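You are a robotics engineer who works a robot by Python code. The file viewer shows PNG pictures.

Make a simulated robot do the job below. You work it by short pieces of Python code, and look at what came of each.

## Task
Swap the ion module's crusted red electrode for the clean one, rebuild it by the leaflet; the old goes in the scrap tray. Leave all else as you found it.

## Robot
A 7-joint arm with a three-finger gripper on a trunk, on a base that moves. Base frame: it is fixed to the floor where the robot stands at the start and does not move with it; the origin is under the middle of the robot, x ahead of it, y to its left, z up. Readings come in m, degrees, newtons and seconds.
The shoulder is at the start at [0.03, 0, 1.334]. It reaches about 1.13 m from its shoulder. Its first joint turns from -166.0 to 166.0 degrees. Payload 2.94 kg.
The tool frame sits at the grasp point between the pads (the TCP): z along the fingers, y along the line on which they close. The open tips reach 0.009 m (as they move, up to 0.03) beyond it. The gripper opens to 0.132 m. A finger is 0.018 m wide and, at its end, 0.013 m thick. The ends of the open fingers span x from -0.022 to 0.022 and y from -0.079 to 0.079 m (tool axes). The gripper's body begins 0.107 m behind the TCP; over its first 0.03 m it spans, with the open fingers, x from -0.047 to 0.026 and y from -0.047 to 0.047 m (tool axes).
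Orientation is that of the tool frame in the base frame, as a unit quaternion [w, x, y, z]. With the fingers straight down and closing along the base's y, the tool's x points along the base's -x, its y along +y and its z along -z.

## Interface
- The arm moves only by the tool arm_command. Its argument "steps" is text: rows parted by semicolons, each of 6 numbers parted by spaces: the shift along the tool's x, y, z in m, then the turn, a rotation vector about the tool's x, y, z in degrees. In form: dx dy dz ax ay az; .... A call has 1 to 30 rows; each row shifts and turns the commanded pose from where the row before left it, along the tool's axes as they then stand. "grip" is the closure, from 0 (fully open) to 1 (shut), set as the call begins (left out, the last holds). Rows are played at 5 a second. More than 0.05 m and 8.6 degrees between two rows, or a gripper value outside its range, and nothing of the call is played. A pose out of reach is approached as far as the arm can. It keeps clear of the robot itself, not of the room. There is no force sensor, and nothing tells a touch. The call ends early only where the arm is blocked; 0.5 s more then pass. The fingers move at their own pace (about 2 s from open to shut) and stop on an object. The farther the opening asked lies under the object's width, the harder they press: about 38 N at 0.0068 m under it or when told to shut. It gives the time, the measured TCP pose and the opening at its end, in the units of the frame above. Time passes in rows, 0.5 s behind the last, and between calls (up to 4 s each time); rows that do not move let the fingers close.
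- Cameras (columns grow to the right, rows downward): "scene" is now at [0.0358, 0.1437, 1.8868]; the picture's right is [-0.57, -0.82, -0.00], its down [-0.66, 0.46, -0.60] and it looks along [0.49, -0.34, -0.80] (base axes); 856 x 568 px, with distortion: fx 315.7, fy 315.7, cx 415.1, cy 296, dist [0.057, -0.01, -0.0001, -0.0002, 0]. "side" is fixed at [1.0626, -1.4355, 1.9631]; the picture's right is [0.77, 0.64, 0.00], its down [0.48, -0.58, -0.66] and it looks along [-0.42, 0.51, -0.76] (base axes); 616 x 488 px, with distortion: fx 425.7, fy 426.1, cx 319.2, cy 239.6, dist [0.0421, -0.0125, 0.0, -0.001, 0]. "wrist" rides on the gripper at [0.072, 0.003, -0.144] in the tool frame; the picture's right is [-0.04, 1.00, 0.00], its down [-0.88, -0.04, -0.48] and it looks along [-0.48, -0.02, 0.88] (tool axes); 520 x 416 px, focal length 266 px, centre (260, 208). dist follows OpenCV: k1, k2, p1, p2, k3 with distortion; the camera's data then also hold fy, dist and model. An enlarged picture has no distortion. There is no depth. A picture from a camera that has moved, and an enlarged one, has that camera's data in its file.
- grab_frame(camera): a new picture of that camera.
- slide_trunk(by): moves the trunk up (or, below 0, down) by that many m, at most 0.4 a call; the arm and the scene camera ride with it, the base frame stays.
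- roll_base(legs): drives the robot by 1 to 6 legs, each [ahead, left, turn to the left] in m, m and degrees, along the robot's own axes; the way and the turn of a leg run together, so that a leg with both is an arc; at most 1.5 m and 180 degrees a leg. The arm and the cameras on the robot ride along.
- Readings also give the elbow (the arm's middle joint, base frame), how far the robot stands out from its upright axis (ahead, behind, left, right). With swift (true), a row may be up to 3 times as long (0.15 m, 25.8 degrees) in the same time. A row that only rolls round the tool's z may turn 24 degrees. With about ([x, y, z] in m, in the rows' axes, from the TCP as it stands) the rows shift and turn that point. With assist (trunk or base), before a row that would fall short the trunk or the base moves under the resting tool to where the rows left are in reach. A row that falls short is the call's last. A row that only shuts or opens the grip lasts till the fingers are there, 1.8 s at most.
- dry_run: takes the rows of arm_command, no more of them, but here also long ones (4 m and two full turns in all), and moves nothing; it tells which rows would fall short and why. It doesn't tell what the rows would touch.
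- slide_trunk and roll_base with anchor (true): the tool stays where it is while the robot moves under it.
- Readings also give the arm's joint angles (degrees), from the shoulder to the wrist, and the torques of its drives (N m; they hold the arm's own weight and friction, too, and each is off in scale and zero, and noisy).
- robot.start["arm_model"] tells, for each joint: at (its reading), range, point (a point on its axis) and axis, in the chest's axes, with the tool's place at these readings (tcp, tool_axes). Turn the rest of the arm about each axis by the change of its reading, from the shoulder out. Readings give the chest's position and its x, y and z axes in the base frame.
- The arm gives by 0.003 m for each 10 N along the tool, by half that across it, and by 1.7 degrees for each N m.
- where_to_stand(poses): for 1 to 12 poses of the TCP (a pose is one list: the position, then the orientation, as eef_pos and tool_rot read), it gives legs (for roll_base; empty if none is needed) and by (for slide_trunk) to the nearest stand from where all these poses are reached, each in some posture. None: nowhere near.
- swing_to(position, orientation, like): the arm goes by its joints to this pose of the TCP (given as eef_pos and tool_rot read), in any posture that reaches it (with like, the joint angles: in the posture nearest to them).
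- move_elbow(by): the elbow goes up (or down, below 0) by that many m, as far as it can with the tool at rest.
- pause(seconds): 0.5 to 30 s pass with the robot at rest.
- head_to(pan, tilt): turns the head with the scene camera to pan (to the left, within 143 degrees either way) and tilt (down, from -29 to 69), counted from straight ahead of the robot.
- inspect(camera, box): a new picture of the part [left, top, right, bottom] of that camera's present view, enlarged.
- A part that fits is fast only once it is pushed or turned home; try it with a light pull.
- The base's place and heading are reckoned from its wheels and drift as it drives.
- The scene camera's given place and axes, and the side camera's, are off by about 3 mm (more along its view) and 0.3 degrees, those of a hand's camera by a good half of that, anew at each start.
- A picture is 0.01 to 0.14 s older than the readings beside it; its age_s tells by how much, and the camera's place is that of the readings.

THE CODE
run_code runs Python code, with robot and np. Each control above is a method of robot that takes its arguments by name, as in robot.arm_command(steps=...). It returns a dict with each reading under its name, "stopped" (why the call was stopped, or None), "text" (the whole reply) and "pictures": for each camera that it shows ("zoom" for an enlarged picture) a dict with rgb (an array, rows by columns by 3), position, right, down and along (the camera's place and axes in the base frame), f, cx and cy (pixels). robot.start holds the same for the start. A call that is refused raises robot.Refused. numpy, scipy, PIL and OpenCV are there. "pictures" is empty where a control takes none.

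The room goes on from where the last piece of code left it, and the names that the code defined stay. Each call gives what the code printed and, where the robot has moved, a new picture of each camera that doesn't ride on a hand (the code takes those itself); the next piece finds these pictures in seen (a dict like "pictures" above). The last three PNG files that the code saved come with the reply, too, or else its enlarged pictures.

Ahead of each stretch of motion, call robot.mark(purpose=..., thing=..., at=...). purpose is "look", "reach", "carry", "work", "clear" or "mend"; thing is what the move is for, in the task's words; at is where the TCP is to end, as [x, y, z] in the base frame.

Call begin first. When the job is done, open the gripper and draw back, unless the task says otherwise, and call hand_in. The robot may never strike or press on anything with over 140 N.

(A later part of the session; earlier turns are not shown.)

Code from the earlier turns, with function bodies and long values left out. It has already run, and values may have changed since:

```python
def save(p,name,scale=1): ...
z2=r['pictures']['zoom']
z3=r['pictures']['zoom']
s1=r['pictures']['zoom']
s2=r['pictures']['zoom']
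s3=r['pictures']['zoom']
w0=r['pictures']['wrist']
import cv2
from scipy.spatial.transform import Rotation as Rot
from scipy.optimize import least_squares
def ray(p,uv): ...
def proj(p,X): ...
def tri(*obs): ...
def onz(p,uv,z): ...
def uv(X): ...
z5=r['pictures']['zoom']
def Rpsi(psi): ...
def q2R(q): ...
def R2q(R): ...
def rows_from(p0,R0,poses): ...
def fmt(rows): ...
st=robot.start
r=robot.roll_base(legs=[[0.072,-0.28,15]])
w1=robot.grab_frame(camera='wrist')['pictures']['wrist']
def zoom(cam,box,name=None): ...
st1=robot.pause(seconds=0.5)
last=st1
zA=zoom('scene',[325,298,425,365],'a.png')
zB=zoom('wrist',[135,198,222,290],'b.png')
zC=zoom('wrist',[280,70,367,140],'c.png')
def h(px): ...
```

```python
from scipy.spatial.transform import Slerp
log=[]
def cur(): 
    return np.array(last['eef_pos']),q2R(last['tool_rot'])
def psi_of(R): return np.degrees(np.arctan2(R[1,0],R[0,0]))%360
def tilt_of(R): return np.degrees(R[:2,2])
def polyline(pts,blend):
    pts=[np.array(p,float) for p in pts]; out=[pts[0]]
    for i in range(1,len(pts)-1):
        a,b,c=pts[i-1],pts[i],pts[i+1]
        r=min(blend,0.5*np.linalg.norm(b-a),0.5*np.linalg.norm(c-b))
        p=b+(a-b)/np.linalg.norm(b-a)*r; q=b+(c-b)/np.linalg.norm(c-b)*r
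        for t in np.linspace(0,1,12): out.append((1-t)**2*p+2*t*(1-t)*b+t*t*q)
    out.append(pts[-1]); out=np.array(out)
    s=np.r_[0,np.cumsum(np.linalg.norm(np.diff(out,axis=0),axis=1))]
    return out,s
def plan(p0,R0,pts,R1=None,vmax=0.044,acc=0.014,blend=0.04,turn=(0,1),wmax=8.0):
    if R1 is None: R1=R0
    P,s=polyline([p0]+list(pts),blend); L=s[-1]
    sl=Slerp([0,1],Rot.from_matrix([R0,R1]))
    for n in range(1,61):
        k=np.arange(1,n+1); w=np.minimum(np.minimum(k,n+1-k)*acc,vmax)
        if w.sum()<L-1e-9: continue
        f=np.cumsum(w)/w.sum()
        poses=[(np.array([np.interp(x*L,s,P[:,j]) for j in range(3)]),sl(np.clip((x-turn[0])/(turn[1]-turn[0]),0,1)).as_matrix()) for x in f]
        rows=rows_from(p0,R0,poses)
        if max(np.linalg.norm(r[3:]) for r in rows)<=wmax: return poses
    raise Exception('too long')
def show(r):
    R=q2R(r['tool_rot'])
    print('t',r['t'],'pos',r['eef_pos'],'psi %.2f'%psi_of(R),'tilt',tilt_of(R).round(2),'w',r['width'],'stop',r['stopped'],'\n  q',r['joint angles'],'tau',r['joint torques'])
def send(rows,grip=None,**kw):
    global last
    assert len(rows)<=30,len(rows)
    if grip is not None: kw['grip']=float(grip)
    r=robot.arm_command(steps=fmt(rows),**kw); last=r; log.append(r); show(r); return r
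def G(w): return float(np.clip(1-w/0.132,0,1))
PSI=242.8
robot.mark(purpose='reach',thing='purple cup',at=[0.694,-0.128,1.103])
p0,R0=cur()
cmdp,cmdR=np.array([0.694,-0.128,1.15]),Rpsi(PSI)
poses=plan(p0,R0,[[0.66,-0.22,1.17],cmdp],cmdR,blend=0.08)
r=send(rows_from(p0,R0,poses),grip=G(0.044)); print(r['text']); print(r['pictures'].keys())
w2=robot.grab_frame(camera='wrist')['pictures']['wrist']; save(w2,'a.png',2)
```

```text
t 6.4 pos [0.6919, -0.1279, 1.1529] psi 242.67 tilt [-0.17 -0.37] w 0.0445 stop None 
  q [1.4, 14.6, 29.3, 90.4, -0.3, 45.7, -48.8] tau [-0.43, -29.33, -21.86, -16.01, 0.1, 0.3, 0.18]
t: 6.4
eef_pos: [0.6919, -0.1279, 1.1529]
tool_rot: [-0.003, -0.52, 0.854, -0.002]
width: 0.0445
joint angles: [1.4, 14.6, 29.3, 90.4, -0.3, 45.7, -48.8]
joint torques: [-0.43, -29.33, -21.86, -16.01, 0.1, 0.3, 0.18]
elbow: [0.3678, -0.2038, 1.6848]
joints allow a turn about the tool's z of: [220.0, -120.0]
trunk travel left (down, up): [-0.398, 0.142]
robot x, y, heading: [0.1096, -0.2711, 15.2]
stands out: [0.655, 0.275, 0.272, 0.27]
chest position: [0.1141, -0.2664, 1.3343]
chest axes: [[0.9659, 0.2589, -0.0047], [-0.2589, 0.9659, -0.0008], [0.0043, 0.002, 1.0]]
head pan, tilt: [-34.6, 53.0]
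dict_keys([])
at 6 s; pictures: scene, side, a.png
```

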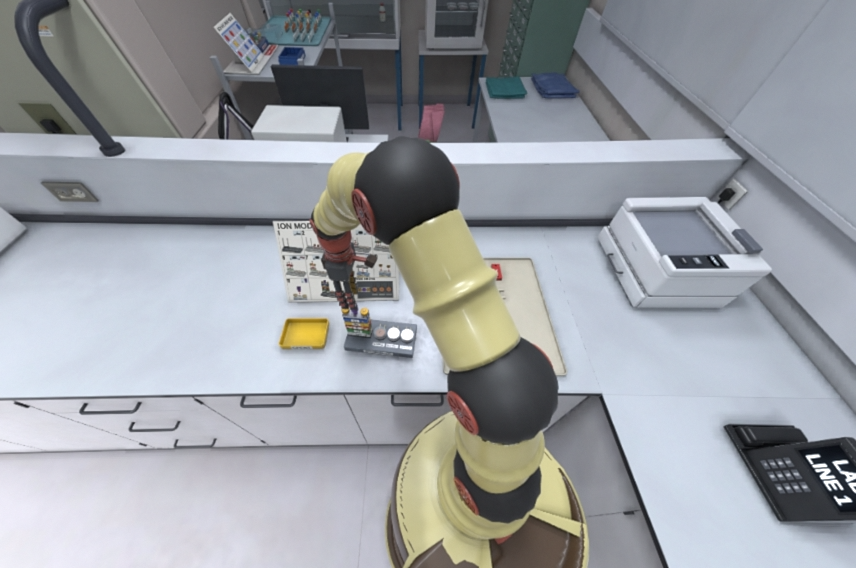

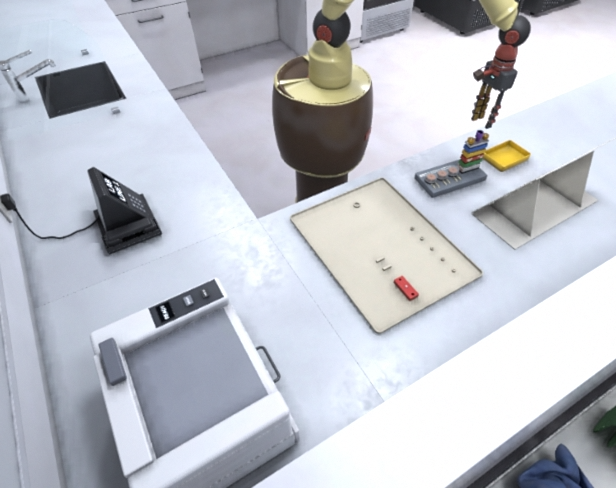

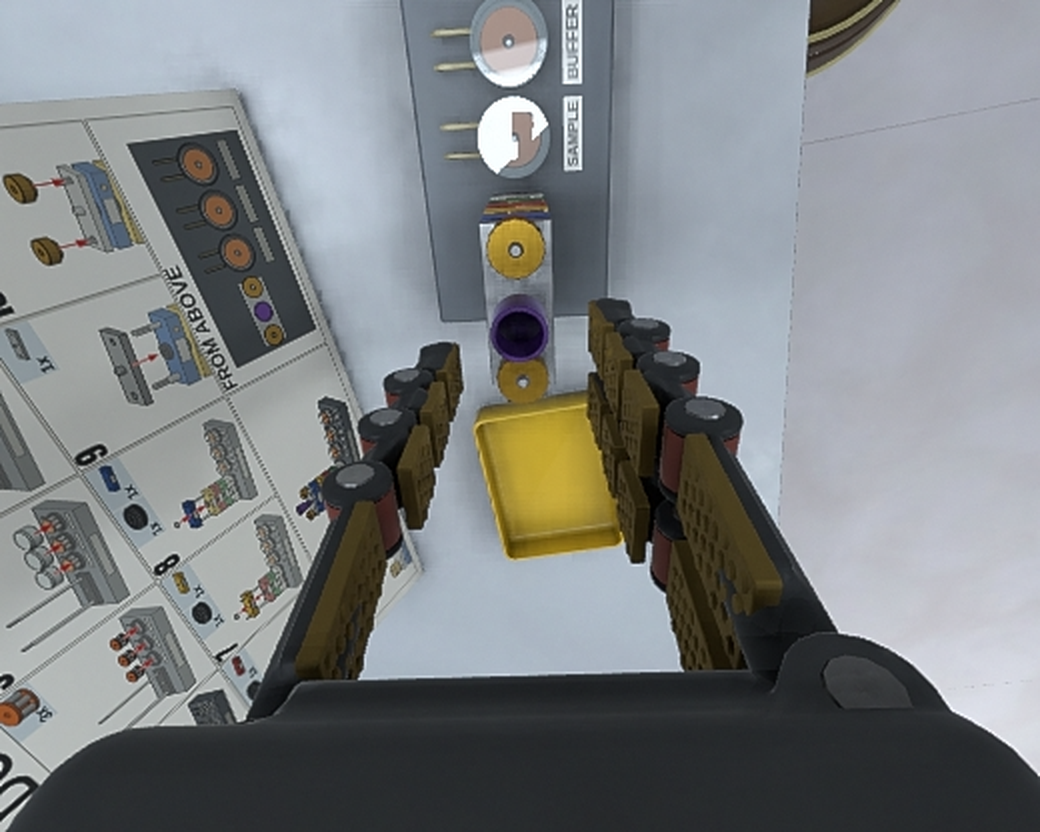

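```python
zD=zoom('wrist',[205,105,325,215],'a.png')
print({k:v for k,v in zD.items() if k!='rgb'}); print({k:v for k,v in w2.items() if k!='rgb'})
zE=zoom('side',[435,80,538,180],'b.png')
zF=zoom('scene',[310,275,400,345],'c.png')
def camM(p): return np.stack([p['right'],p['down'],p['along']],1)
for rr,pp in [(st,w0),(st1,zB),(last,w2),(last,zD)]:
    R=q2R(rr['tool_rot']); print(R.T@(pp['position']-np.array(rr['eef_pos'])), (R.T@camM(pp)).T.ravel())
```

```text
{'position': array([ 0.6545, -0.1865,  1.2964]), 'right': array([-0.8668,  0.4987, -0.0004]), 'down': array([0.4398, 0.7648, 0.4706]), 'along': array([ 0.235 ,  0.4078, -0.8823]), 'f': 1005.4, 'cx': 241.1, 'cy': 389.5, 'age_s': 0.119}
{'position': array([ 0.6545, -0.1865,  1.2964]), 'right': array([-0.8668,  0.4987, -0.0004]), 'down': array([0.4398, 0.7648, 0.4706]), 'along': array([ 0.235 ,  0.4078, -0.8823]), 'f': 265.8, 'cx': 260.0, 'cy': 208.0, 'age_s': 0.119}
[ 0.0734  0.0051 -0.1425] [-0.0435  0.9991 -0.0017 -0.8772 -0.039  -0.4787 -0.4783 -0.0193  0.878 ]
[ 0.0711  0.0036 -0.1433] [-0.0417  0.9991  0.0016 -0.8784 -0.0358 -0.4764 -0.476  -0.0213  0.8792]
[ 0.0703  0.0063 -0.143 ] [-0.0452  0.999  -0.0002 -0.8779 -0.0398 -0.4769 -0.4765 -0.0213  0.8789]
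[ 0.0703  0.0063 -0.143 ] [-0.0452  0.999  -0.0002 -0.8779 -0.0398 -0.4769 -0.4765 -0.0213  0.8789]
at 6 s; pictures: a.png, b.png, c.png
```

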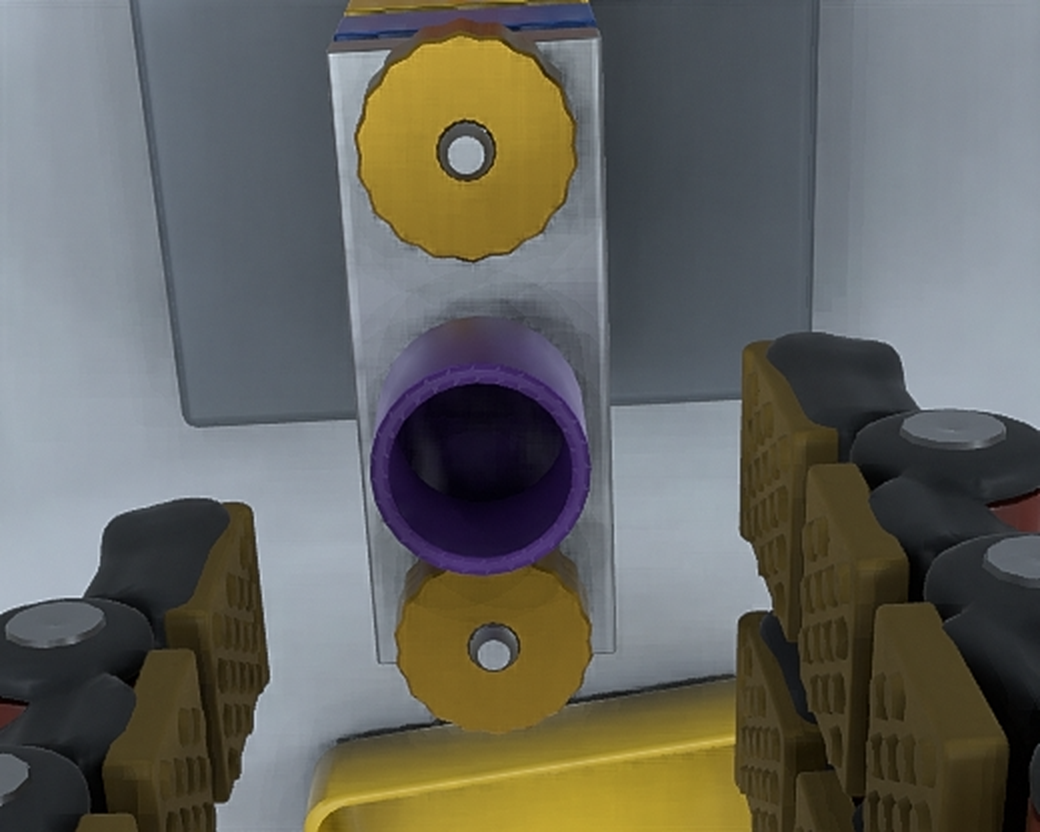

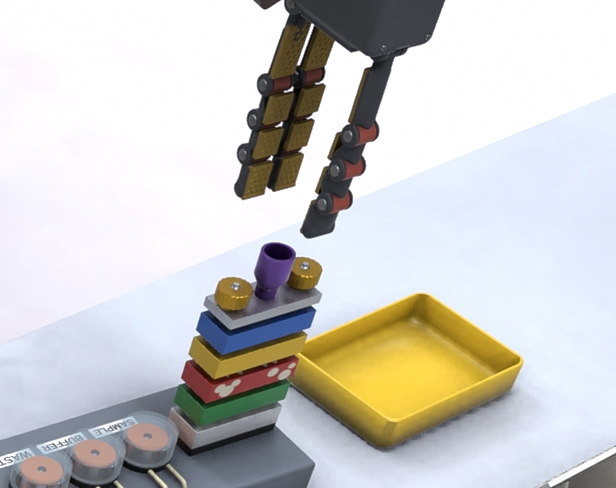

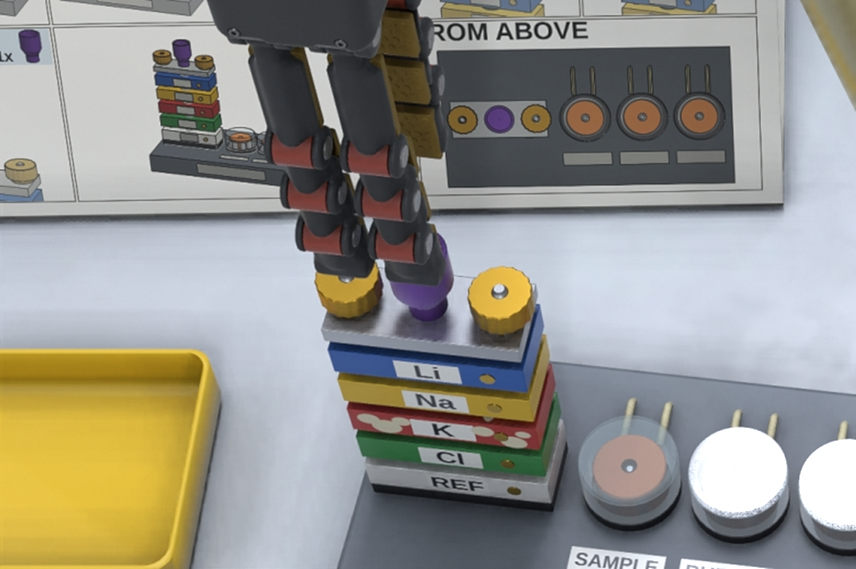

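```python
g=robot.grab_frame(camera='wrist'); print(g.keys())
r=robot.pause(seconds=0.5); show(r); last=r; print(r['chest position'],r['chest axes'])
g=robot.grab_frame(camera='wrist')['pictures']['wrist']; print({k:v for k,v in g.items() if k!='rgb'})
R=q2R(r['tool_rot']); print(R.T@(g['position']-np.array(r['eef_pos'])), (R.T@camM(g)).T.ravel())
zD2=zoom('wrist',[205,105,325,215])
a=cv2.cvtColor(zD['rgb'],cv2.COLOR_RGB2GRAY).astype(np.float32); b=cv2.cvtColor(zD2['rgb'],cv2.COLOR_RGB2GRAY).astype(np.float32)
print(cv2.phaseCorrelate(a[:300,130:350],b[:300,130:350]))
```

```text
dict_keys(['stopped', 'text', 'taken', 'pictures'])
t 6.9 pos [0.6923, -0.1277, 1.1528] psi 242.67 tilt [-0.17 -0.37] w 0.0445 stop None 
  q [1.4, 14.6, 29.3, 90.3, -0.3, 45.8, -48.8] tau [0.05, -29.89, -20.71, -15.63, 0.16, 0.29, 0.26]
[0.1143, -0.2663, 1.3343] [[0.9659, 0.2589, -0.0049], [-0.2589, 0.9659, -0.0008], [0.0045, 0.0021, 1.0]]
{'position': array([ 0.6549, -0.1863,  1.2963]), 'right': array([-0.8667,  0.4989, -0.0002]), 'down': array([0.4402, 0.7648, 0.4703]), 'along': array([ 0.2347,  0.4075, -0.8825]), 'f': 265.8, 'cx': 260.0, 'cy': 208.0, 'age_s': 0.095}
[ 0.0703  0.0063 -0.143 ] [-0.0454  0.999  -0.0004 -0.8781 -0.0401 -0.4766 -0.4761 -0.0212  0.8791]
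((1.1719838862376406, 0.023751224523522296), 0.9456293128684715)
at 7 s; pictures: scene, side, 042_zoom.png
```

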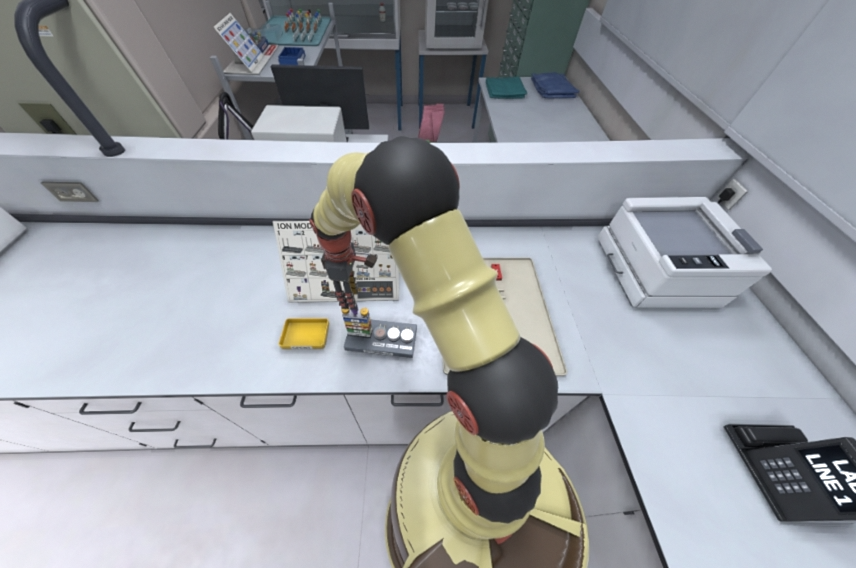

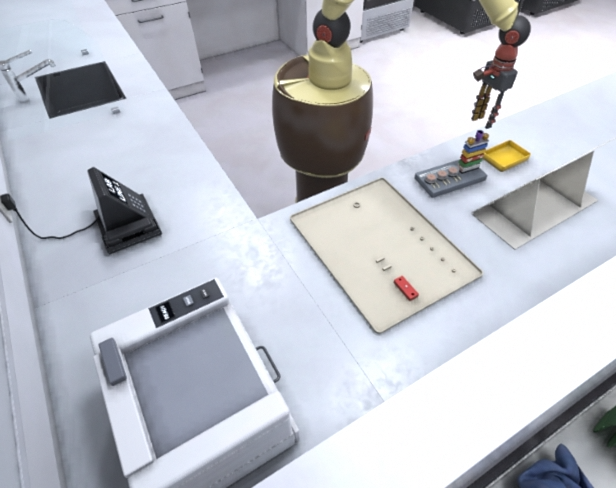

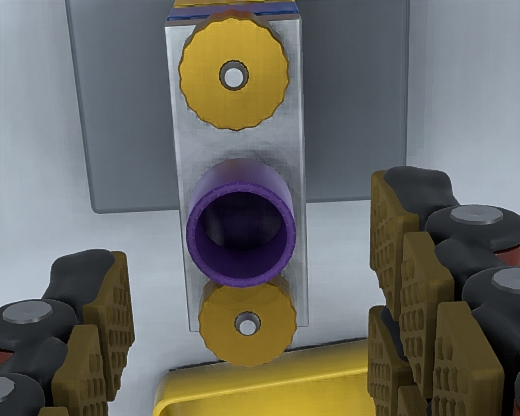

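```python
Ms=[q2R(rr['tool_rot']).T@camM(pp) for rr,pp in [(st,w0),(st1,zB),(last,zD2)]]
MR=Rot.from_matrix(Ms).mean().as_matrix(); Mp=np.array([0.072,0.003,-0.144]); print(MR.T)
def tcam(p):
    q=dict(p); q['position']=Mp.copy(); q['right'],q['down'],q['along']=MR.T.copy(); return q
def onax(p,uv,ax,val):
    o,d=ray(p,uv); return o+d*(val-o[ax])/d[ax]
T=tcam(zD)
for n,px,x in [('thumb near',(252,505),.009),('thumb far',(269,672),-.009),('f1 near',(742,345),.022),('f1 far',(739,538),.004),('f2 near',(737,615),-.004),('f2 far',(735,790),-.022)]:
    print(n,onax(T,h(px),0,x),onax(T,h(px),1,np.sign(px[0]-500)*0.0445/2))
for z in (0.078,0.080,0.082):
    a,b=onz(T,h((466,155)),z),onz(T,h((493,653)),z); print(z,a,b,np.linalg.norm(a-b))
print('cup',onz(T,h((481,469)),0.060), np.linalg.norm(onz(T,h((371,470)),0.060)-onz(T,h((591,466)),0.060)))
print('nut dia',np.linalg.norm(onz(T,h((357,150)),0.084)-onz(T,h((578,146)),0.084)))
print('world',tri((zD,h((466,155))),(zA,(326,106))),tri((zD,h((493,653))),(zA,(166,90))),tri((zD,h((481,469))),(zA,(239,67))))
# fingertip from the side camera
print('f1 near',tri((zD,h((742,345))),(zE,(243,198))),'f2 far',tri((zD,h((735,790))),(zE,(294,186))), 'rod',tri((zD,h((466,155))),(zE,(236,285))))
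zG=zoom('wrist',[100,140,440,300],'a.png')
```

```text
[[-0.0435  0.9991 -0.0002]
 [-0.8779 -0.0383 -0.4772]
 [-0.4768 -0.0206  0.8788]]
thumb near [ 0.009  -0.0202  0.0248] [ 0.0035 -0.0222  0.0396]
thumb far [-0.009  -0.0207  0.0281] [-0.0143 -0.0222  0.0394]
f1 near [0.022  0.0229 0.0236] [0.0237 0.0222 0.0179]
f1 far [0.004  0.0231 0.0248] [0.0069 0.0222 0.0175]
f2 near [-0.004   0.0232  0.0258] [-0.0005  0.0222  0.0179]
f2 far [-0.022   0.0232  0.0251] [-0.0175  0.0222  0.017 ]
0.078 [ 0.0279 -0.0006  0.078 ] [-0.0311 -0.0001  0.078 ] 0.05900299670827865
0.08 [ 0.0275 -0.0007  0.08  ] [-0.032  -0.0002  0.08  ] 0.05953455523718208
0.082 [ 0.0271 -0.0007  0.082 ] [-0.033  -0.0002  0.082 ] 0.06006611376608547
cup [-0.0011 -0.0003  0.06  ] 0.02343488248093014
nut dia 0.024368758247045316
world (array([ 0.6763, -0.1529,  1.0789]), array([0.0016, 0.0016])) (array([ 0.7024, -0.1007,  1.0791]), array([0.0007, 0.0007])) (array([ 0.6886, -0.1276,  1.0993]), array([0.0009, 0.0009]))
f1 near (array([ 0.6619, -0.1323,  1.1263]), array([0.0027, 0.0027])) f2 far (array([ 0.682 , -0.0912,  1.1228]), array([0.0024, 0.0024])) rod (array([ 0.6805, -0.1488,  1.0713]), array([0.0031, 0.0031]))
at 7 s; pictures: a.png
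```

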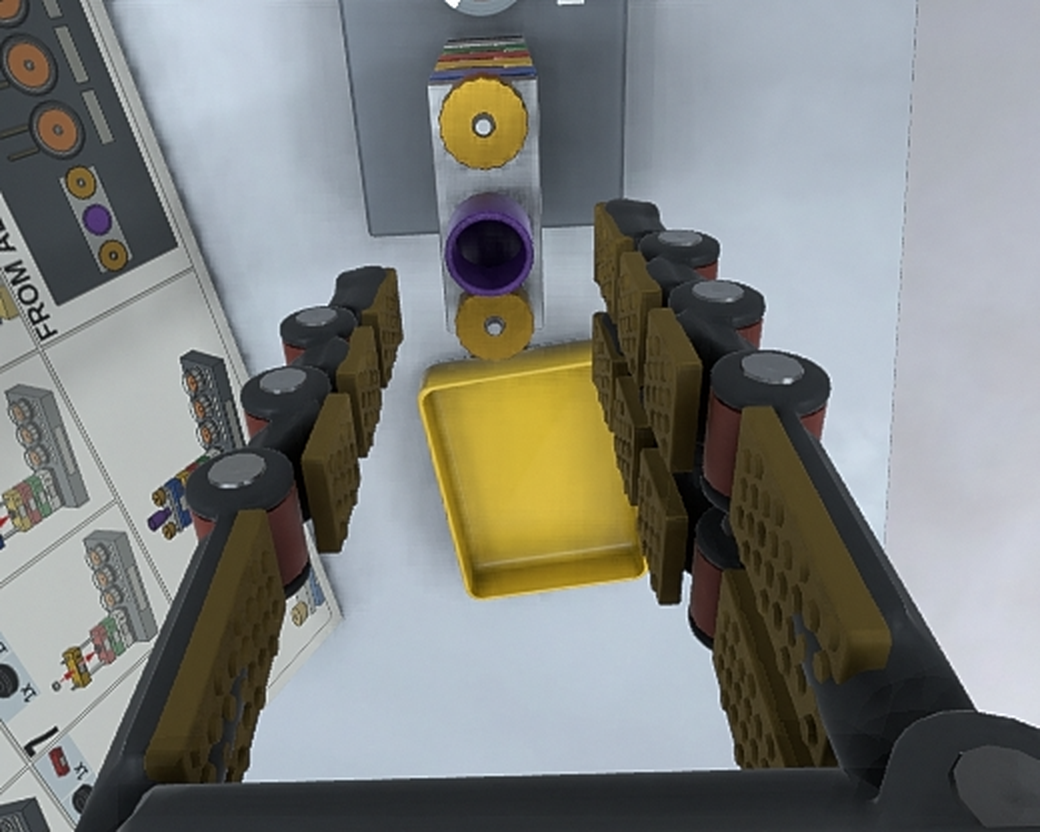

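```python
def campose(p):
    R=camM(p)@MR.T; return np.array(p['position'])-R@Mp,R
def go(pts,psi=None,grip=None,R1=None,pre=0,post=0,**kw):
    global cmdp,cmdR
    if R1 is None: R1=cmdR if psi is None else Rpsi(psi)
    poses=plan(cmdp,cmdR,pts,R1,**kw)
    rows=[np.zeros(6)]*pre+rows_from(cmdp,cmdR,poses)+[np.zeros(6)]*post
    r=send(rows,grip=grip); cmdp,cmdR=poses[-1]
    print('  cmd',cmdp,'psi %.2f'%psi_of(cmdR),'meas-cmd mm',((np.array(r['eef_pos'])-cmdp)*1000).round(1))
    return r
def tl(d): return cmdp+cmdR@np.array(d,float)
shots=[]
def wz(box,name='a.png',tag=''):
    p=zoom('wrist',box,name); P,R=campose(p); shots.append((tag,p,cmdp.copy(),cmdR.copy(),last))
    print('  shot',len(shots)-1,'cam-derived',P,'psi %.2f'%psi_of(R),'tilt',tilt_of(R).round(2),'minus cmd mm',((P-cmdp)*1000).round(1))
    return p
print(campose(zD2)[0],psi_of(campose(zD2)[1]),tilt_of(campose(zD2)[1]))
shots.append(('above cup',zD,cmdp.copy(),cmdR.copy(),last))
go([tl([0,-0.0016,0.048])],acc=0.008)
zH=wz([190,125,340,275],tag='cup open')
zI=zoom('side',[435,90,538,180],'b.png')
```

```text
[ 0.6902 -0.1248  1.1517] 242.56737025088026 [-0.2115 -0.4004]
t 8.3 pos [0.6933, -0.1264, 1.1033] psi 243.03 tilt [ 0.28 -0.23] w 0.0445 stop None 
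  q [1.5, 17.8, 31.7, 89.8, -0.2, 40.3, -49.5] tau [-0.23, -30.77, -21.22, -14.51, 0.12, 0.31, 0.21]
  cmd [ 0.6954 -0.1287  1.102 ] psi 242.80 meas-cmd mm [-2.1  2.3  1.3]
  shot 1 cam-derived [ 0.6937 -0.1257  1.1035] psi 243.18 tilt [ 0.19 -0.13] minus cmd mm [-1.7  3.   1.5]
at 8 s; pictures: scene, side, a.png, b.png
```

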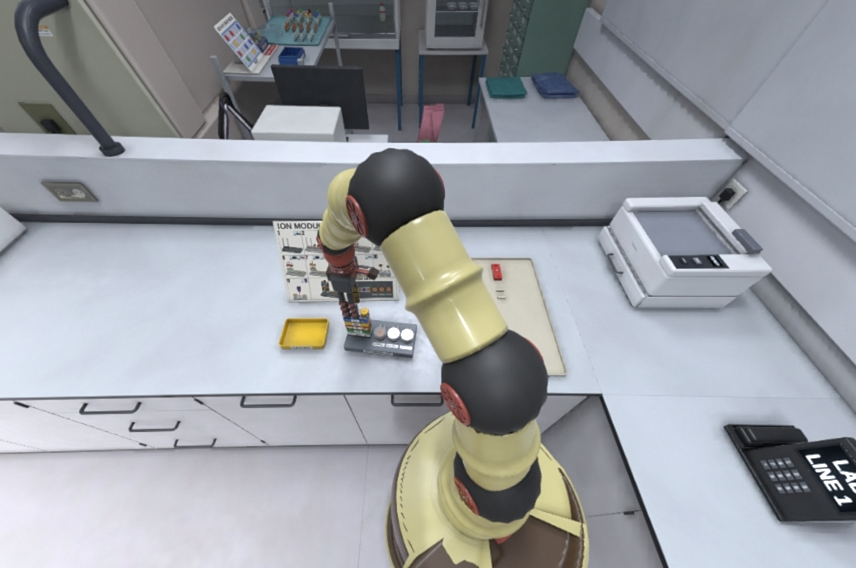

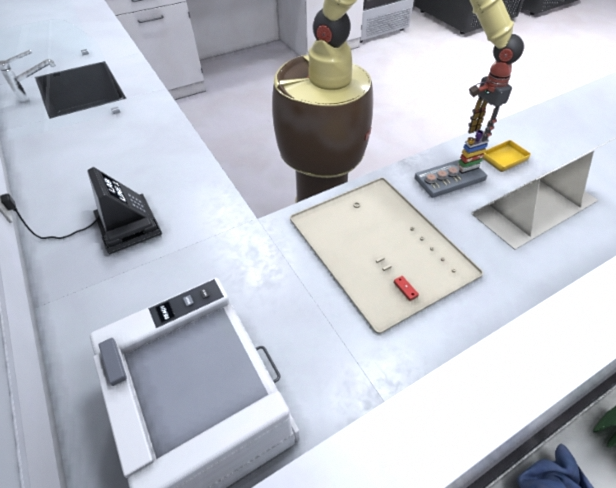

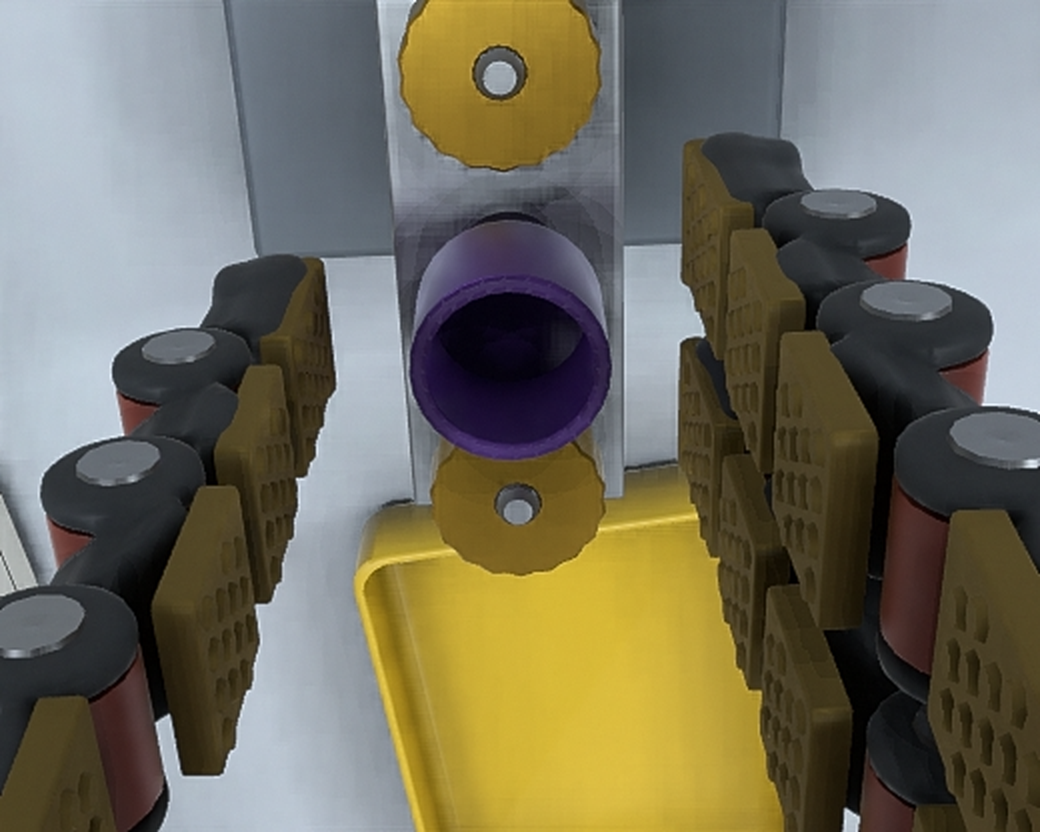

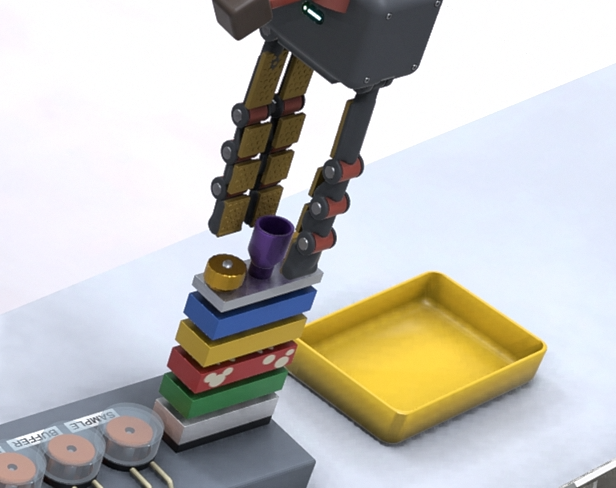

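```python
T=tcam(zH)
for z in (0.030,0.032,0.034):
    a,b=onz(T,h((499.5,77)),z),onz(T,h((518,510)),z); print(z,a,b,np.linalg.norm(a-b))
print('cup',onz(T,h((511,368)),0.012), np.linalg.norm(onz(T,h((411,370)),0.012)-onz(T,h((611,366)),0.012)))
print('rodR',tri((zD,h((466,155))),(zH,h((499.5,77)))))
print('rodL',tri((zD,h((493,653))),(zH,h((518,510)))))
print('cup',tri((zD,h((481,469))),(zH,h((511,368)))))
print('base corner',onz(zD,h((187,424)),0.928),onz(zH,h((257,257)),0.928))
print('tray',onz(zD,h((306,818)),0.925),onz(zH,h((355,585)),0.925))
print('rodR',onz(zD,h((466,155)),1.072),onz(zH,h((499.5,77)),1.072),'rodL',onz(zD,h((493,653)),1.072),onz(zH,h((518,510)),1.072))
```

```text
0.03 [0.0288 0.002  0.03  ] [-0.0303  0.0021  0.03  ] 0.05911580178544486
0.032 [0.0283 0.002  0.032 ] [-0.0315  0.0021  0.032 ] 0.059795293759990195
0.034 [0.0278 0.002  0.034 ] [-0.0326  0.0021  0.034 ] 0.06047478573453553
cup [-0.0005  0.0021  0.012 ] 0.023287422047986478
rodR (array([ 0.6776, -0.1515,  1.0786]), array([0.0008, 0.0008]))
rodL (array([ 0.7038, -0.0998,  1.0777]), array([0.0007, 0.0007]))
cup (array([ 0.6904, -0.1261,  1.0964]), array([0.0008, 0.0008]))
base corner [ 0.7631 -0.1103  0.928 ] [ 0.7652 -0.1104  0.928 ]
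tray [ 0.7904 -0.0253  0.925 ] [ 0.7942 -0.0215  0.925 ]
rodR [ 0.6775 -0.1502  1.072 ] [ 0.6792 -0.1503  1.072 ] rodL [ 0.7044 -0.0973  1.072 ] [ 0.706  -0.0971  1.072 ]
at 8 s; pictures: none, as the robot has not moved
```

```python
send([np.zeros(6)],grip=G(0.017))
zJ=wz([215,125,315,245],tag='cup closed')
cup_pick=(cmdp.copy(),cmdR.copy())
robot.mark(purpose='work',thing='purple cup',at=list(tl([0,0,-0.025])))
go([tl([0,0,-0.025])],acc=0.003,vmax=0.008)
zK=wz([215,105,315,245],'b.png',tag='cup lifted')
zL=zoom('side',[435,90,538,180],'c.png')
```

```text
t 9.7 pos [0.6949, -0.1269, 1.1035] psi 243.09 tilt [ 0.12 -0.2 ] w 0.0213 stop None 
  q [1.5, 17.9, 31.6, 89.6, -0.3, 40.6, -49.4] tau [-0.54, -31.89, -21.66, -14.61, -0.02, -0.07, 0.25]
  shot 2 cam-derived [ 0.6942 -0.1258  1.1034] psi 243.21 tilt [ 0.03 -0.41] minus cmd mm [-1.2  2.9  1.4]
t 11.3 pos [0.6941, -0.1273, 1.1286] psi 243.09 tilt [ 0.22 -0.14] w 0.0213 stop None 
  q [1.5, 16.1, 30.5, 90.1, -0.3, 42.9, -49.4] tau [0.22, -30.67, -21.59, -15.62, 0.05, 0.19, 0.25]
  cmd [ 0.6954 -0.1287  1.127 ] psi 242.80 meas-cmd mm [-1.3  1.4  1.6]
  shot 3 cam-derived [ 0.6943 -0.1268  1.1274] psi 243.10 tilt [ 0.18 -0.37] minus cmd mm [-1.1  2.   0.4]
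at 11 s; pictures: scene, side, a.png, b.png, c.png
```

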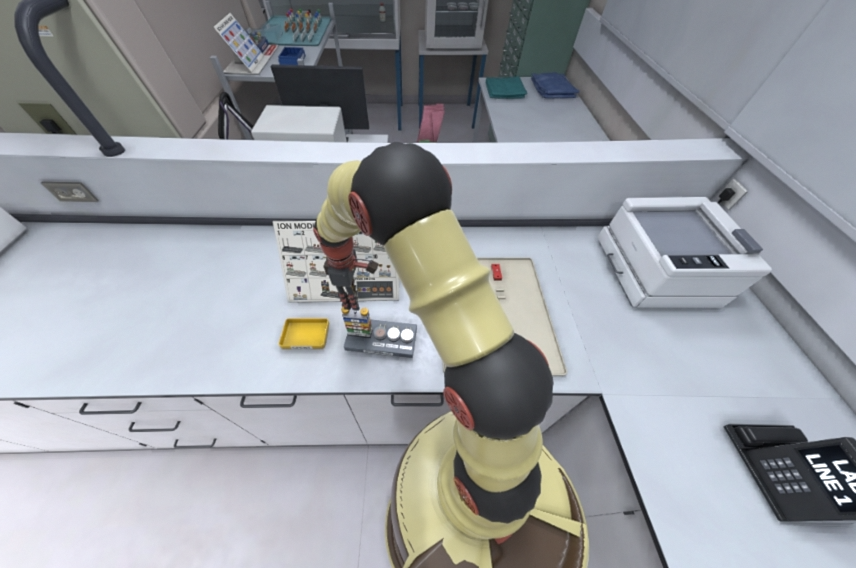

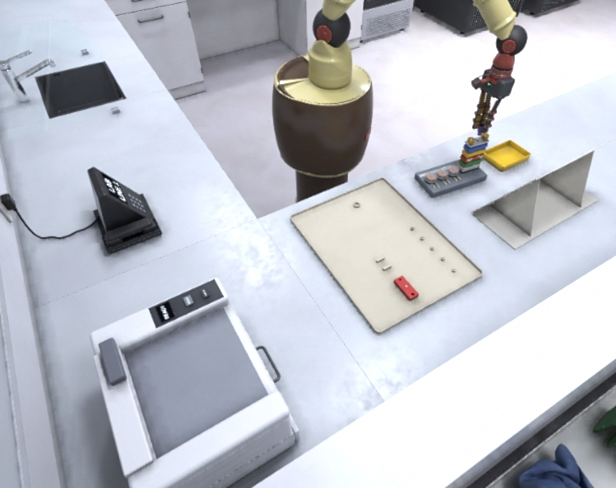

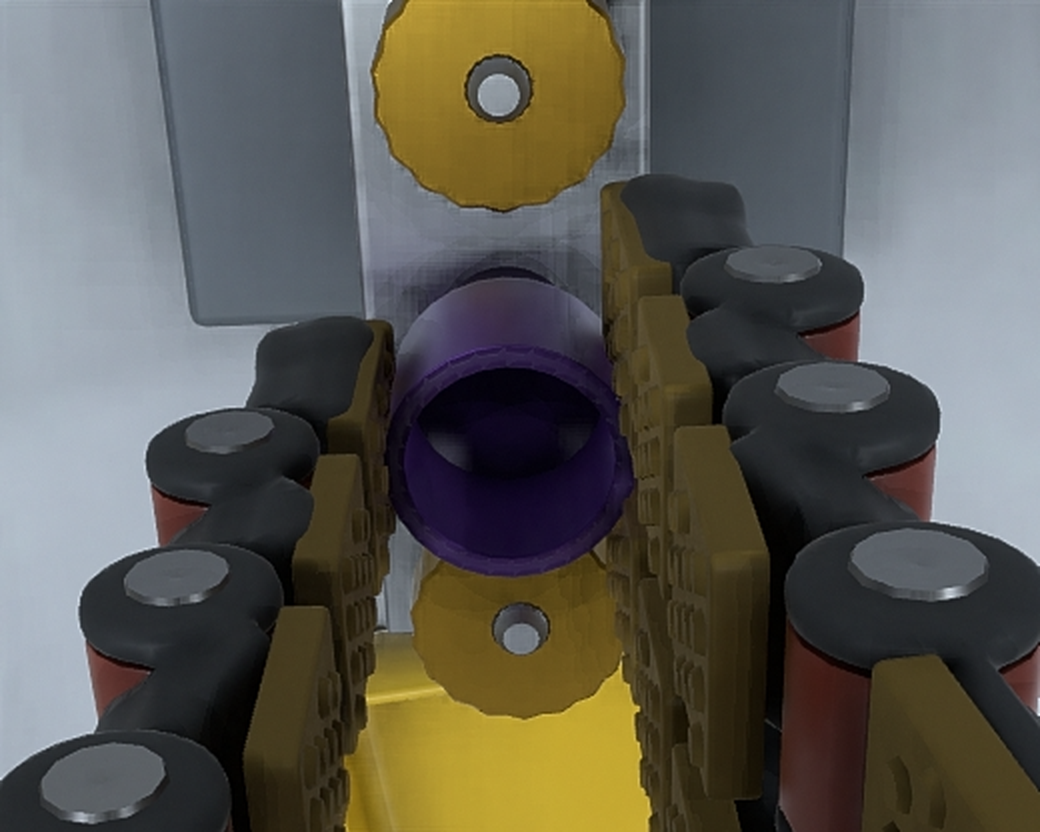

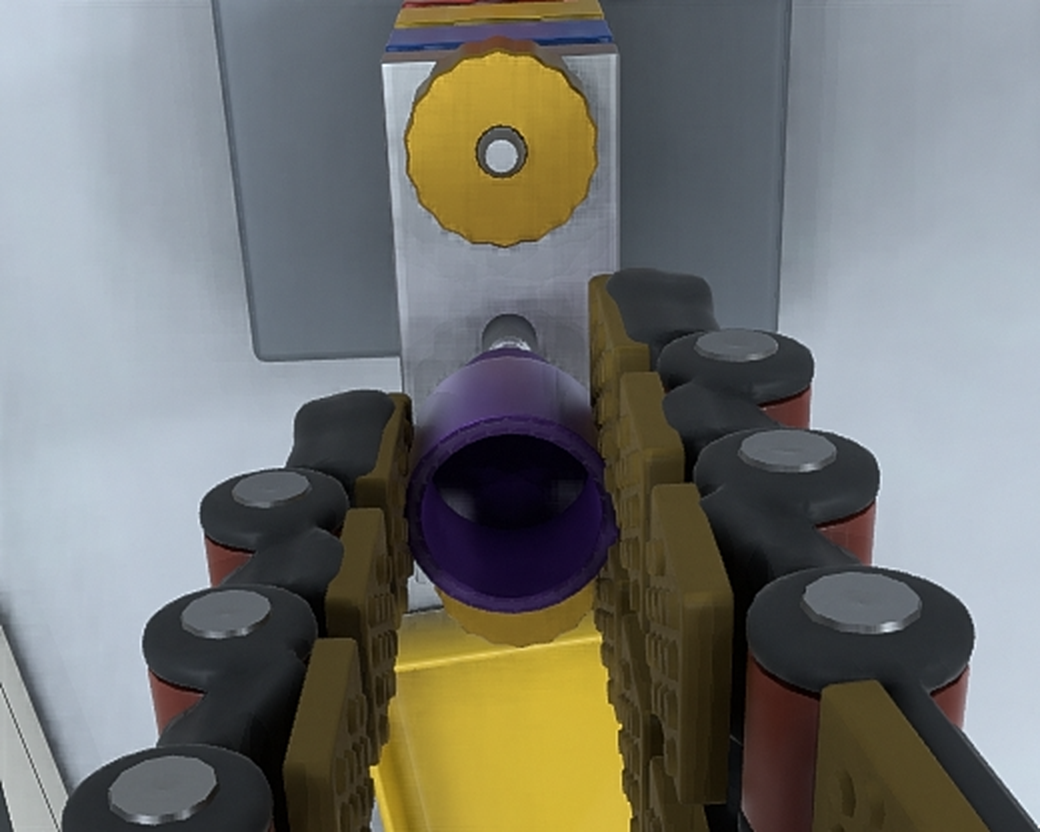

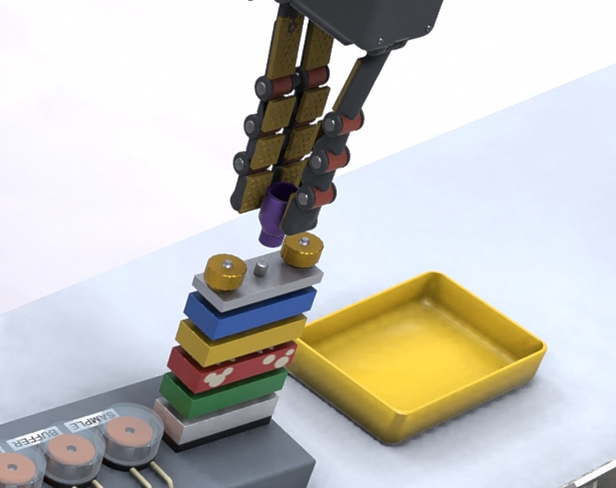

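```python
# stack frame from the scene camera's two stands
rl=np.array([0.7064,-0.101,1.0728]); rr_=np.array([0.6796,-0.1547,1.0727]); c=(rl+rr_)/2
ex=np.array([np.cos(np.radians(PSI)),np.sin(np.radians(PSI)),0]); ey=np.array([ex[1],-ex[0],0])
def onplane(p,uv,P,n):
    o,d=ray(p,uv); return o+d*((P-o)@n)/(d@n)
def sf(X): return np.array([(X-c)@ex,(X-c)@ey,X[2]])
zM=zoom('scene',[336,300,381,342],'a.png')
for n,px in [('plate top',(420,241)),('plate bot',(420,256)),('Li top',(425,271)),('Li bot',(425,303)),('Na top',(432,318)),('Na bot',(432,349)),('K top',(441,365)),('K bot',(441,395)),('Cl top',(447,410)),('Cl bot',(447,439)),('REF top',(455,453)),('REF bot',(455,482)),('foot',(456,494))]:
    print(n,sf(onplane(z5,px,c+ey*0.0155,ey)))
T=tcam(zJ)
print('stem foot',onax(T,h((508,267)),0,0.0065))
T=tcam(zK)
print('stem foot',onax(T,h((508,348)),0,0.0065))
print('plate',[onz(T,h(px),0.0755) for px in [(383,65),(619,55),(407,600)]])
zN=zoom('side',[462,108,502,168],'b.png')
```

```text
plate top [0.0009 0.0155 1.0526]
plate bot [0.0002 0.0155 1.046 ]
Li top [0.0009 0.0155 1.0392]
Li bot [-0.0007  0.0155  1.0247]
Na top [0.0005 0.0155 1.0175]
Na bot [-0.001   0.0155  1.0031]
K top [0.0008 0.0155 0.9951]
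K bot [-0.0007  0.0155  0.9807]
Cl top [0.0002 0.0155 0.9731]
Cl bot [-0.0013  0.0155  0.9588]
REF top [0.0004 0.0155 0.9513]
REF bot [-0.0011  0.0155  0.9365]
foot [-0.0015  0.0155  0.9302]
stem foot [0.0065 0.0026 0.046 ]
stem foot [0.0065 0.0024 0.046 ]
plate [array([ 0.0363, -0.0128,  0.0755]), array([0.0362, 0.0186, 0.0755]), array([-0.0443, -0.0151,  0.0755])]
at 11 s; pictures: a.png, b.png
```

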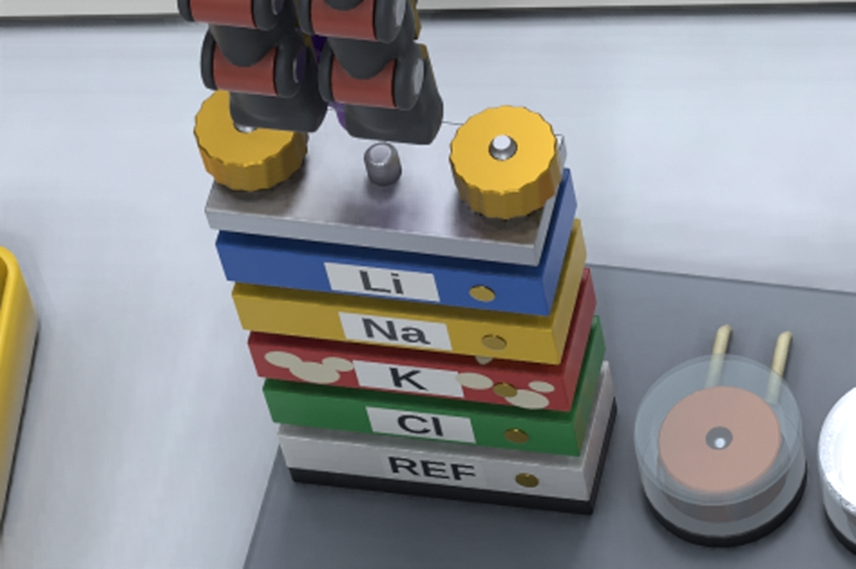

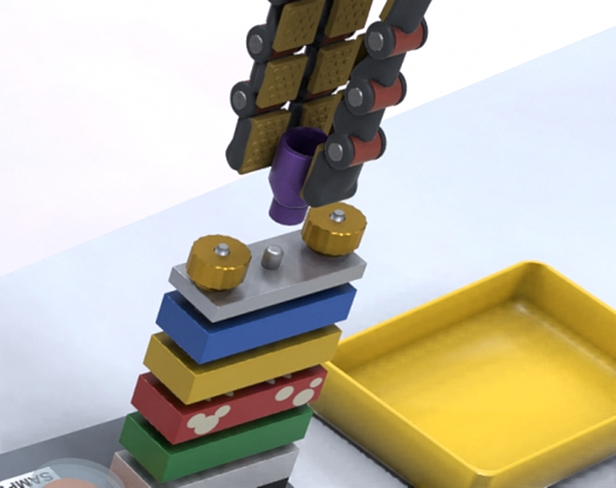

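```python
robot.mark(purpose='carry',thing='purple cup',at=[0.477,-0.522,0.954])
go([[0.69,-0.138,1.15],[0.49,-0.50,1.06],[0.4775,-0.523,0.995]],psi=215,blend=0.06)
zO=wz([215,115,315,225],tag='above ring')
zP=zoom('side',[320,150,400,225],'b.png')
```

```text
t 15.2 pos [0.4773, -0.5209, 0.9961] psi 214.91 tilt [-0.22 -0.07] w 0.0213 stop None 
  q [52.5, 11.3, 44.5, 105.3, -0.4, 18.8, -72.0] tau [-0.55, -25.48, -17.27, -7.84, 0.2, 0.15, 0.06]
  cmd [ 0.4775 -0.523   0.995 ] psi 215.00 meas-cmd mm [-0.2  2.1  1.1]
  shot 4 cam-derived [ 0.4756 -0.5198  0.9971] psi 214.97 tilt [-0.23 -0.1 ] minus cmd mm [-1.9  3.2  2.1]
at 15 s; pictures: scene, side, a.png, b.png
```

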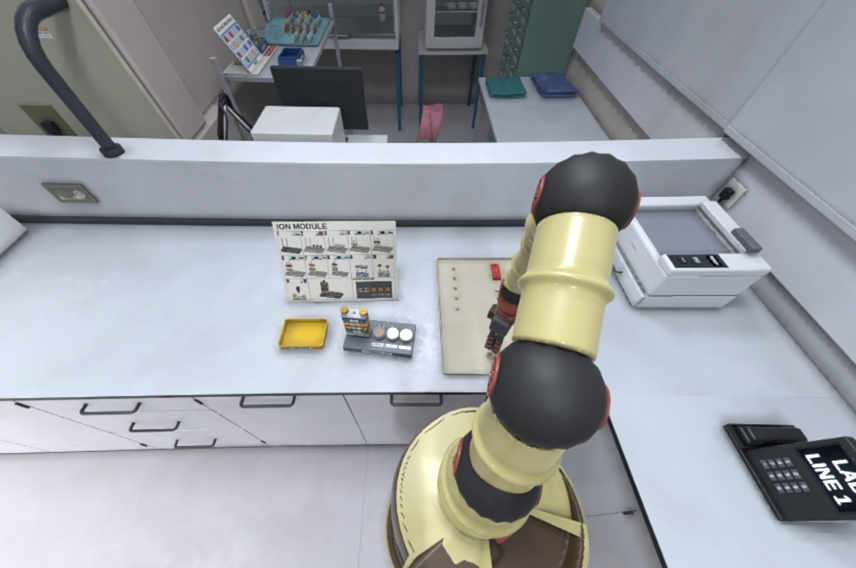

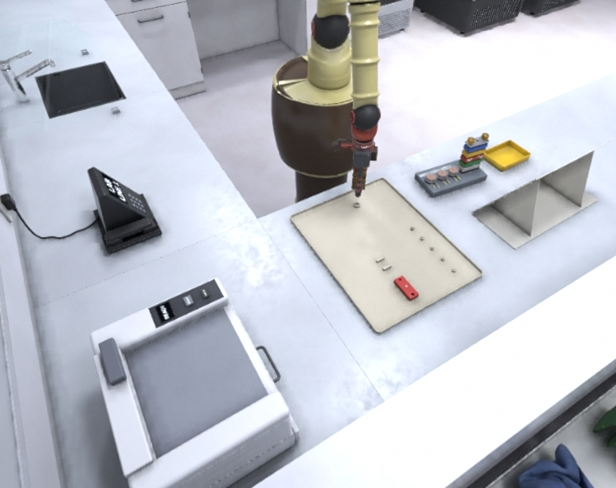

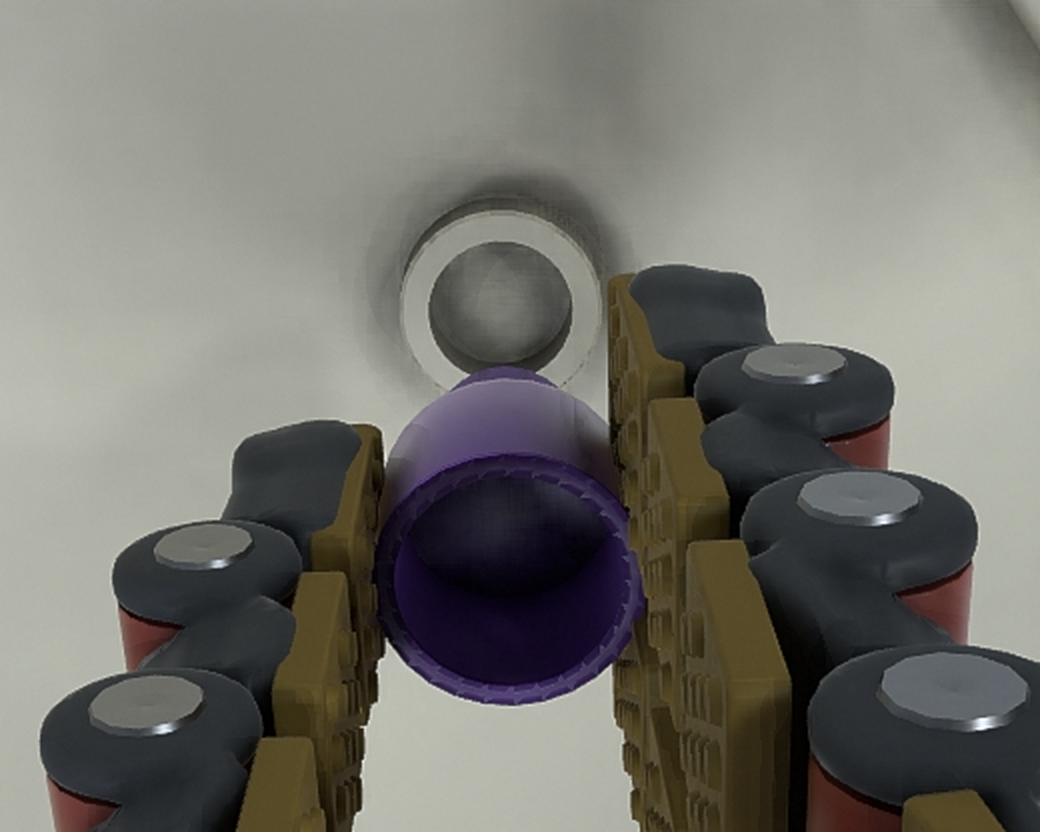

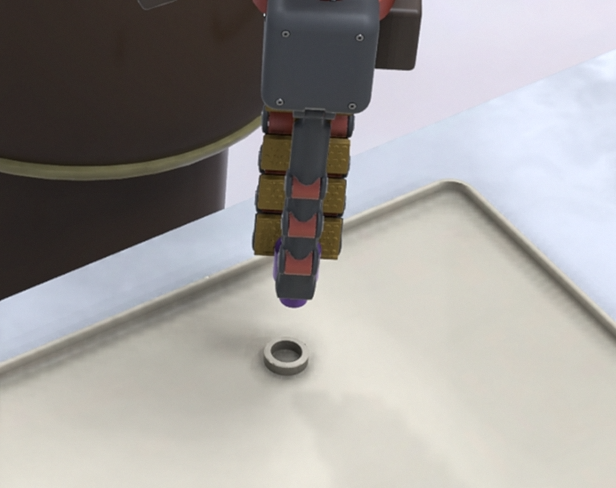

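```python
from scipy.ndimage import map_coordinates, gaussian_filter
def gray(p,ch=None):
    im=p['rgb'].astype(float)
    if ch is None: im=im.mean(2)
    else: im=im@np.array(ch,float)
    return gaussian_filter(im,0.8)
def samp(im,uv): return map_coordinates(im,[uv[...,1]-0.5,uv[...,0]-0.5],order=1,mode='nearest')
def fitcirc(p,c0,r0,sign,ang=(0,360),win=0.0012,ch=None,fixr=False,n=72,thr=0.3):
    """horizontal circle at z=c0[2]; sign +1: brighter outside"""
    im=gray(p,ch); c=np.array(c0,float); r=r0
    for it in range(3):
        A=np.radians(np.linspace(ang[0],ang[1],n,endpoint=False)); t=np.linspace(-win,win,41)
        D=np.stack([np.cos(A),np.sin(A),0*A],1)
        X=c+D[:,None,:]*(r+t)[None,:,None]
        I=samp(im,proj(p,X.reshape(-1,3))).reshape(len(A),-1)
        g=np.gradient(I,axis=1); g=np.abs(g) if sign==0 else g*sign
        k=g[:,1:-1].argmax(1)+1; i=np.arange(len(A)); s=g[i,k]
        den=g[i,k-1]-2*s+g[i,k+1]; dk=np.where(np.abs(den)>1e-9,0.5*(g[i,k-1]-g[i,k+1])/np.where(den==0,1,den),0).clip(-1,1)
        rr=r+t[k]+dk*(t[1]-t[0]); ok=s>thr*np.median(s)
        Q=(c+D*rr[:,None])[ok,:2]
        f=lambda x:np.linalg.norm(Q-x[:2],axis=1)-(r0 if fixr else x[2])
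        sol=least_squares(f,np.r_[c[:2],r],loss='cauchy',f_scale=0.0001,x_scale=0.001)
        c[:2]=sol.x[:2]; r=r0 if fixr else sol.x[2]; win=max(win*0.6,0.0005)
    return c,r,np.median(np.abs(sol.fun))
def mm(x): return (np.array(x)*1000).round(2)
def pc(n,res): print(n,'c',mm(res[0]),'dia',mm(2*res[1]),'res',mm(res[2]))
pc('far view',fitcirc(zC,[0.4764,-0.5216,0.911],0.0085,+1))
T=tcam(zO)
for z in (0.083,0.0855,0.088):
    pc('ring',fitcirc(T,onz(T,h((500,310)),z),0.0085,+1,ang=(-140,140)))
pc('cup rim',fitcirc(T,onz(T,h((510,580)),0.012),0.0116,0,ang=(130,230),fixr=True))
print(onz(T,h((510,580)),0.012),onz(T,h((503,366)),0.050))
```

```text
far view c [ 476.78 -521.32  911.  ] dia 16.95 res 0.02
ring c [ 0.38  2.06 83.  ] dia 16.71 res 0.03
ring c [-0.41  2.05 85.5 ] dia 16.89 res 0.03
ring c [-1.2   2.04 88.  ] dia 17.08 res 0.03
cup rim c [-1.37  2.17 12.  ] dia 23.2 res 0.03
[-0.0008  0.0022  0.012 ] [0.0052 0.0022 0.05  ]
at 15 s; pictures: none, as the robot has not moved
```

```python
go([tl([0.0005,-0.0001,0.0425])],acc=0.005,vmax=0.015)
zQ=wz([215,115,315,225],tag='in ring')
zR=zoom('side',[335,175,385,220],'b.png')
T=tcam(zQ)
pc('cup rim',fitcirc(T,onz(T,h((510,580)),0.012),0.0116,0,ang=(130,230),fixr=True))
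```

```text
t 16.6 pos [0.4767, -0.5226, 0.9551] psi 215.02 tilt [ 0.18 -0.18] w 0.0213 stop None 
  q [52.7, 16.1, 46.9, 102.4, 0.1, 14.3, -72.7] tau [0.62, -26.76, -18.07, -7.13, 0.16, 0.08, 0.22]
  cmd [ 0.4771 -0.5234  0.9525] psi 215.00 meas-cmd mm [-0.4  0.8  2.6]
  shot 5 cam-derived [ 0.4769 -0.5215  0.9528] psi 214.85 tilt [ 0.   -0.13] minus cmd mm [-0.2  1.8  0.3]
cup rim c [-1.37  2.16 12.  ] dia 23.2 res 0.03
at 17 s; pictures: scene, side, a.png, b.png
```

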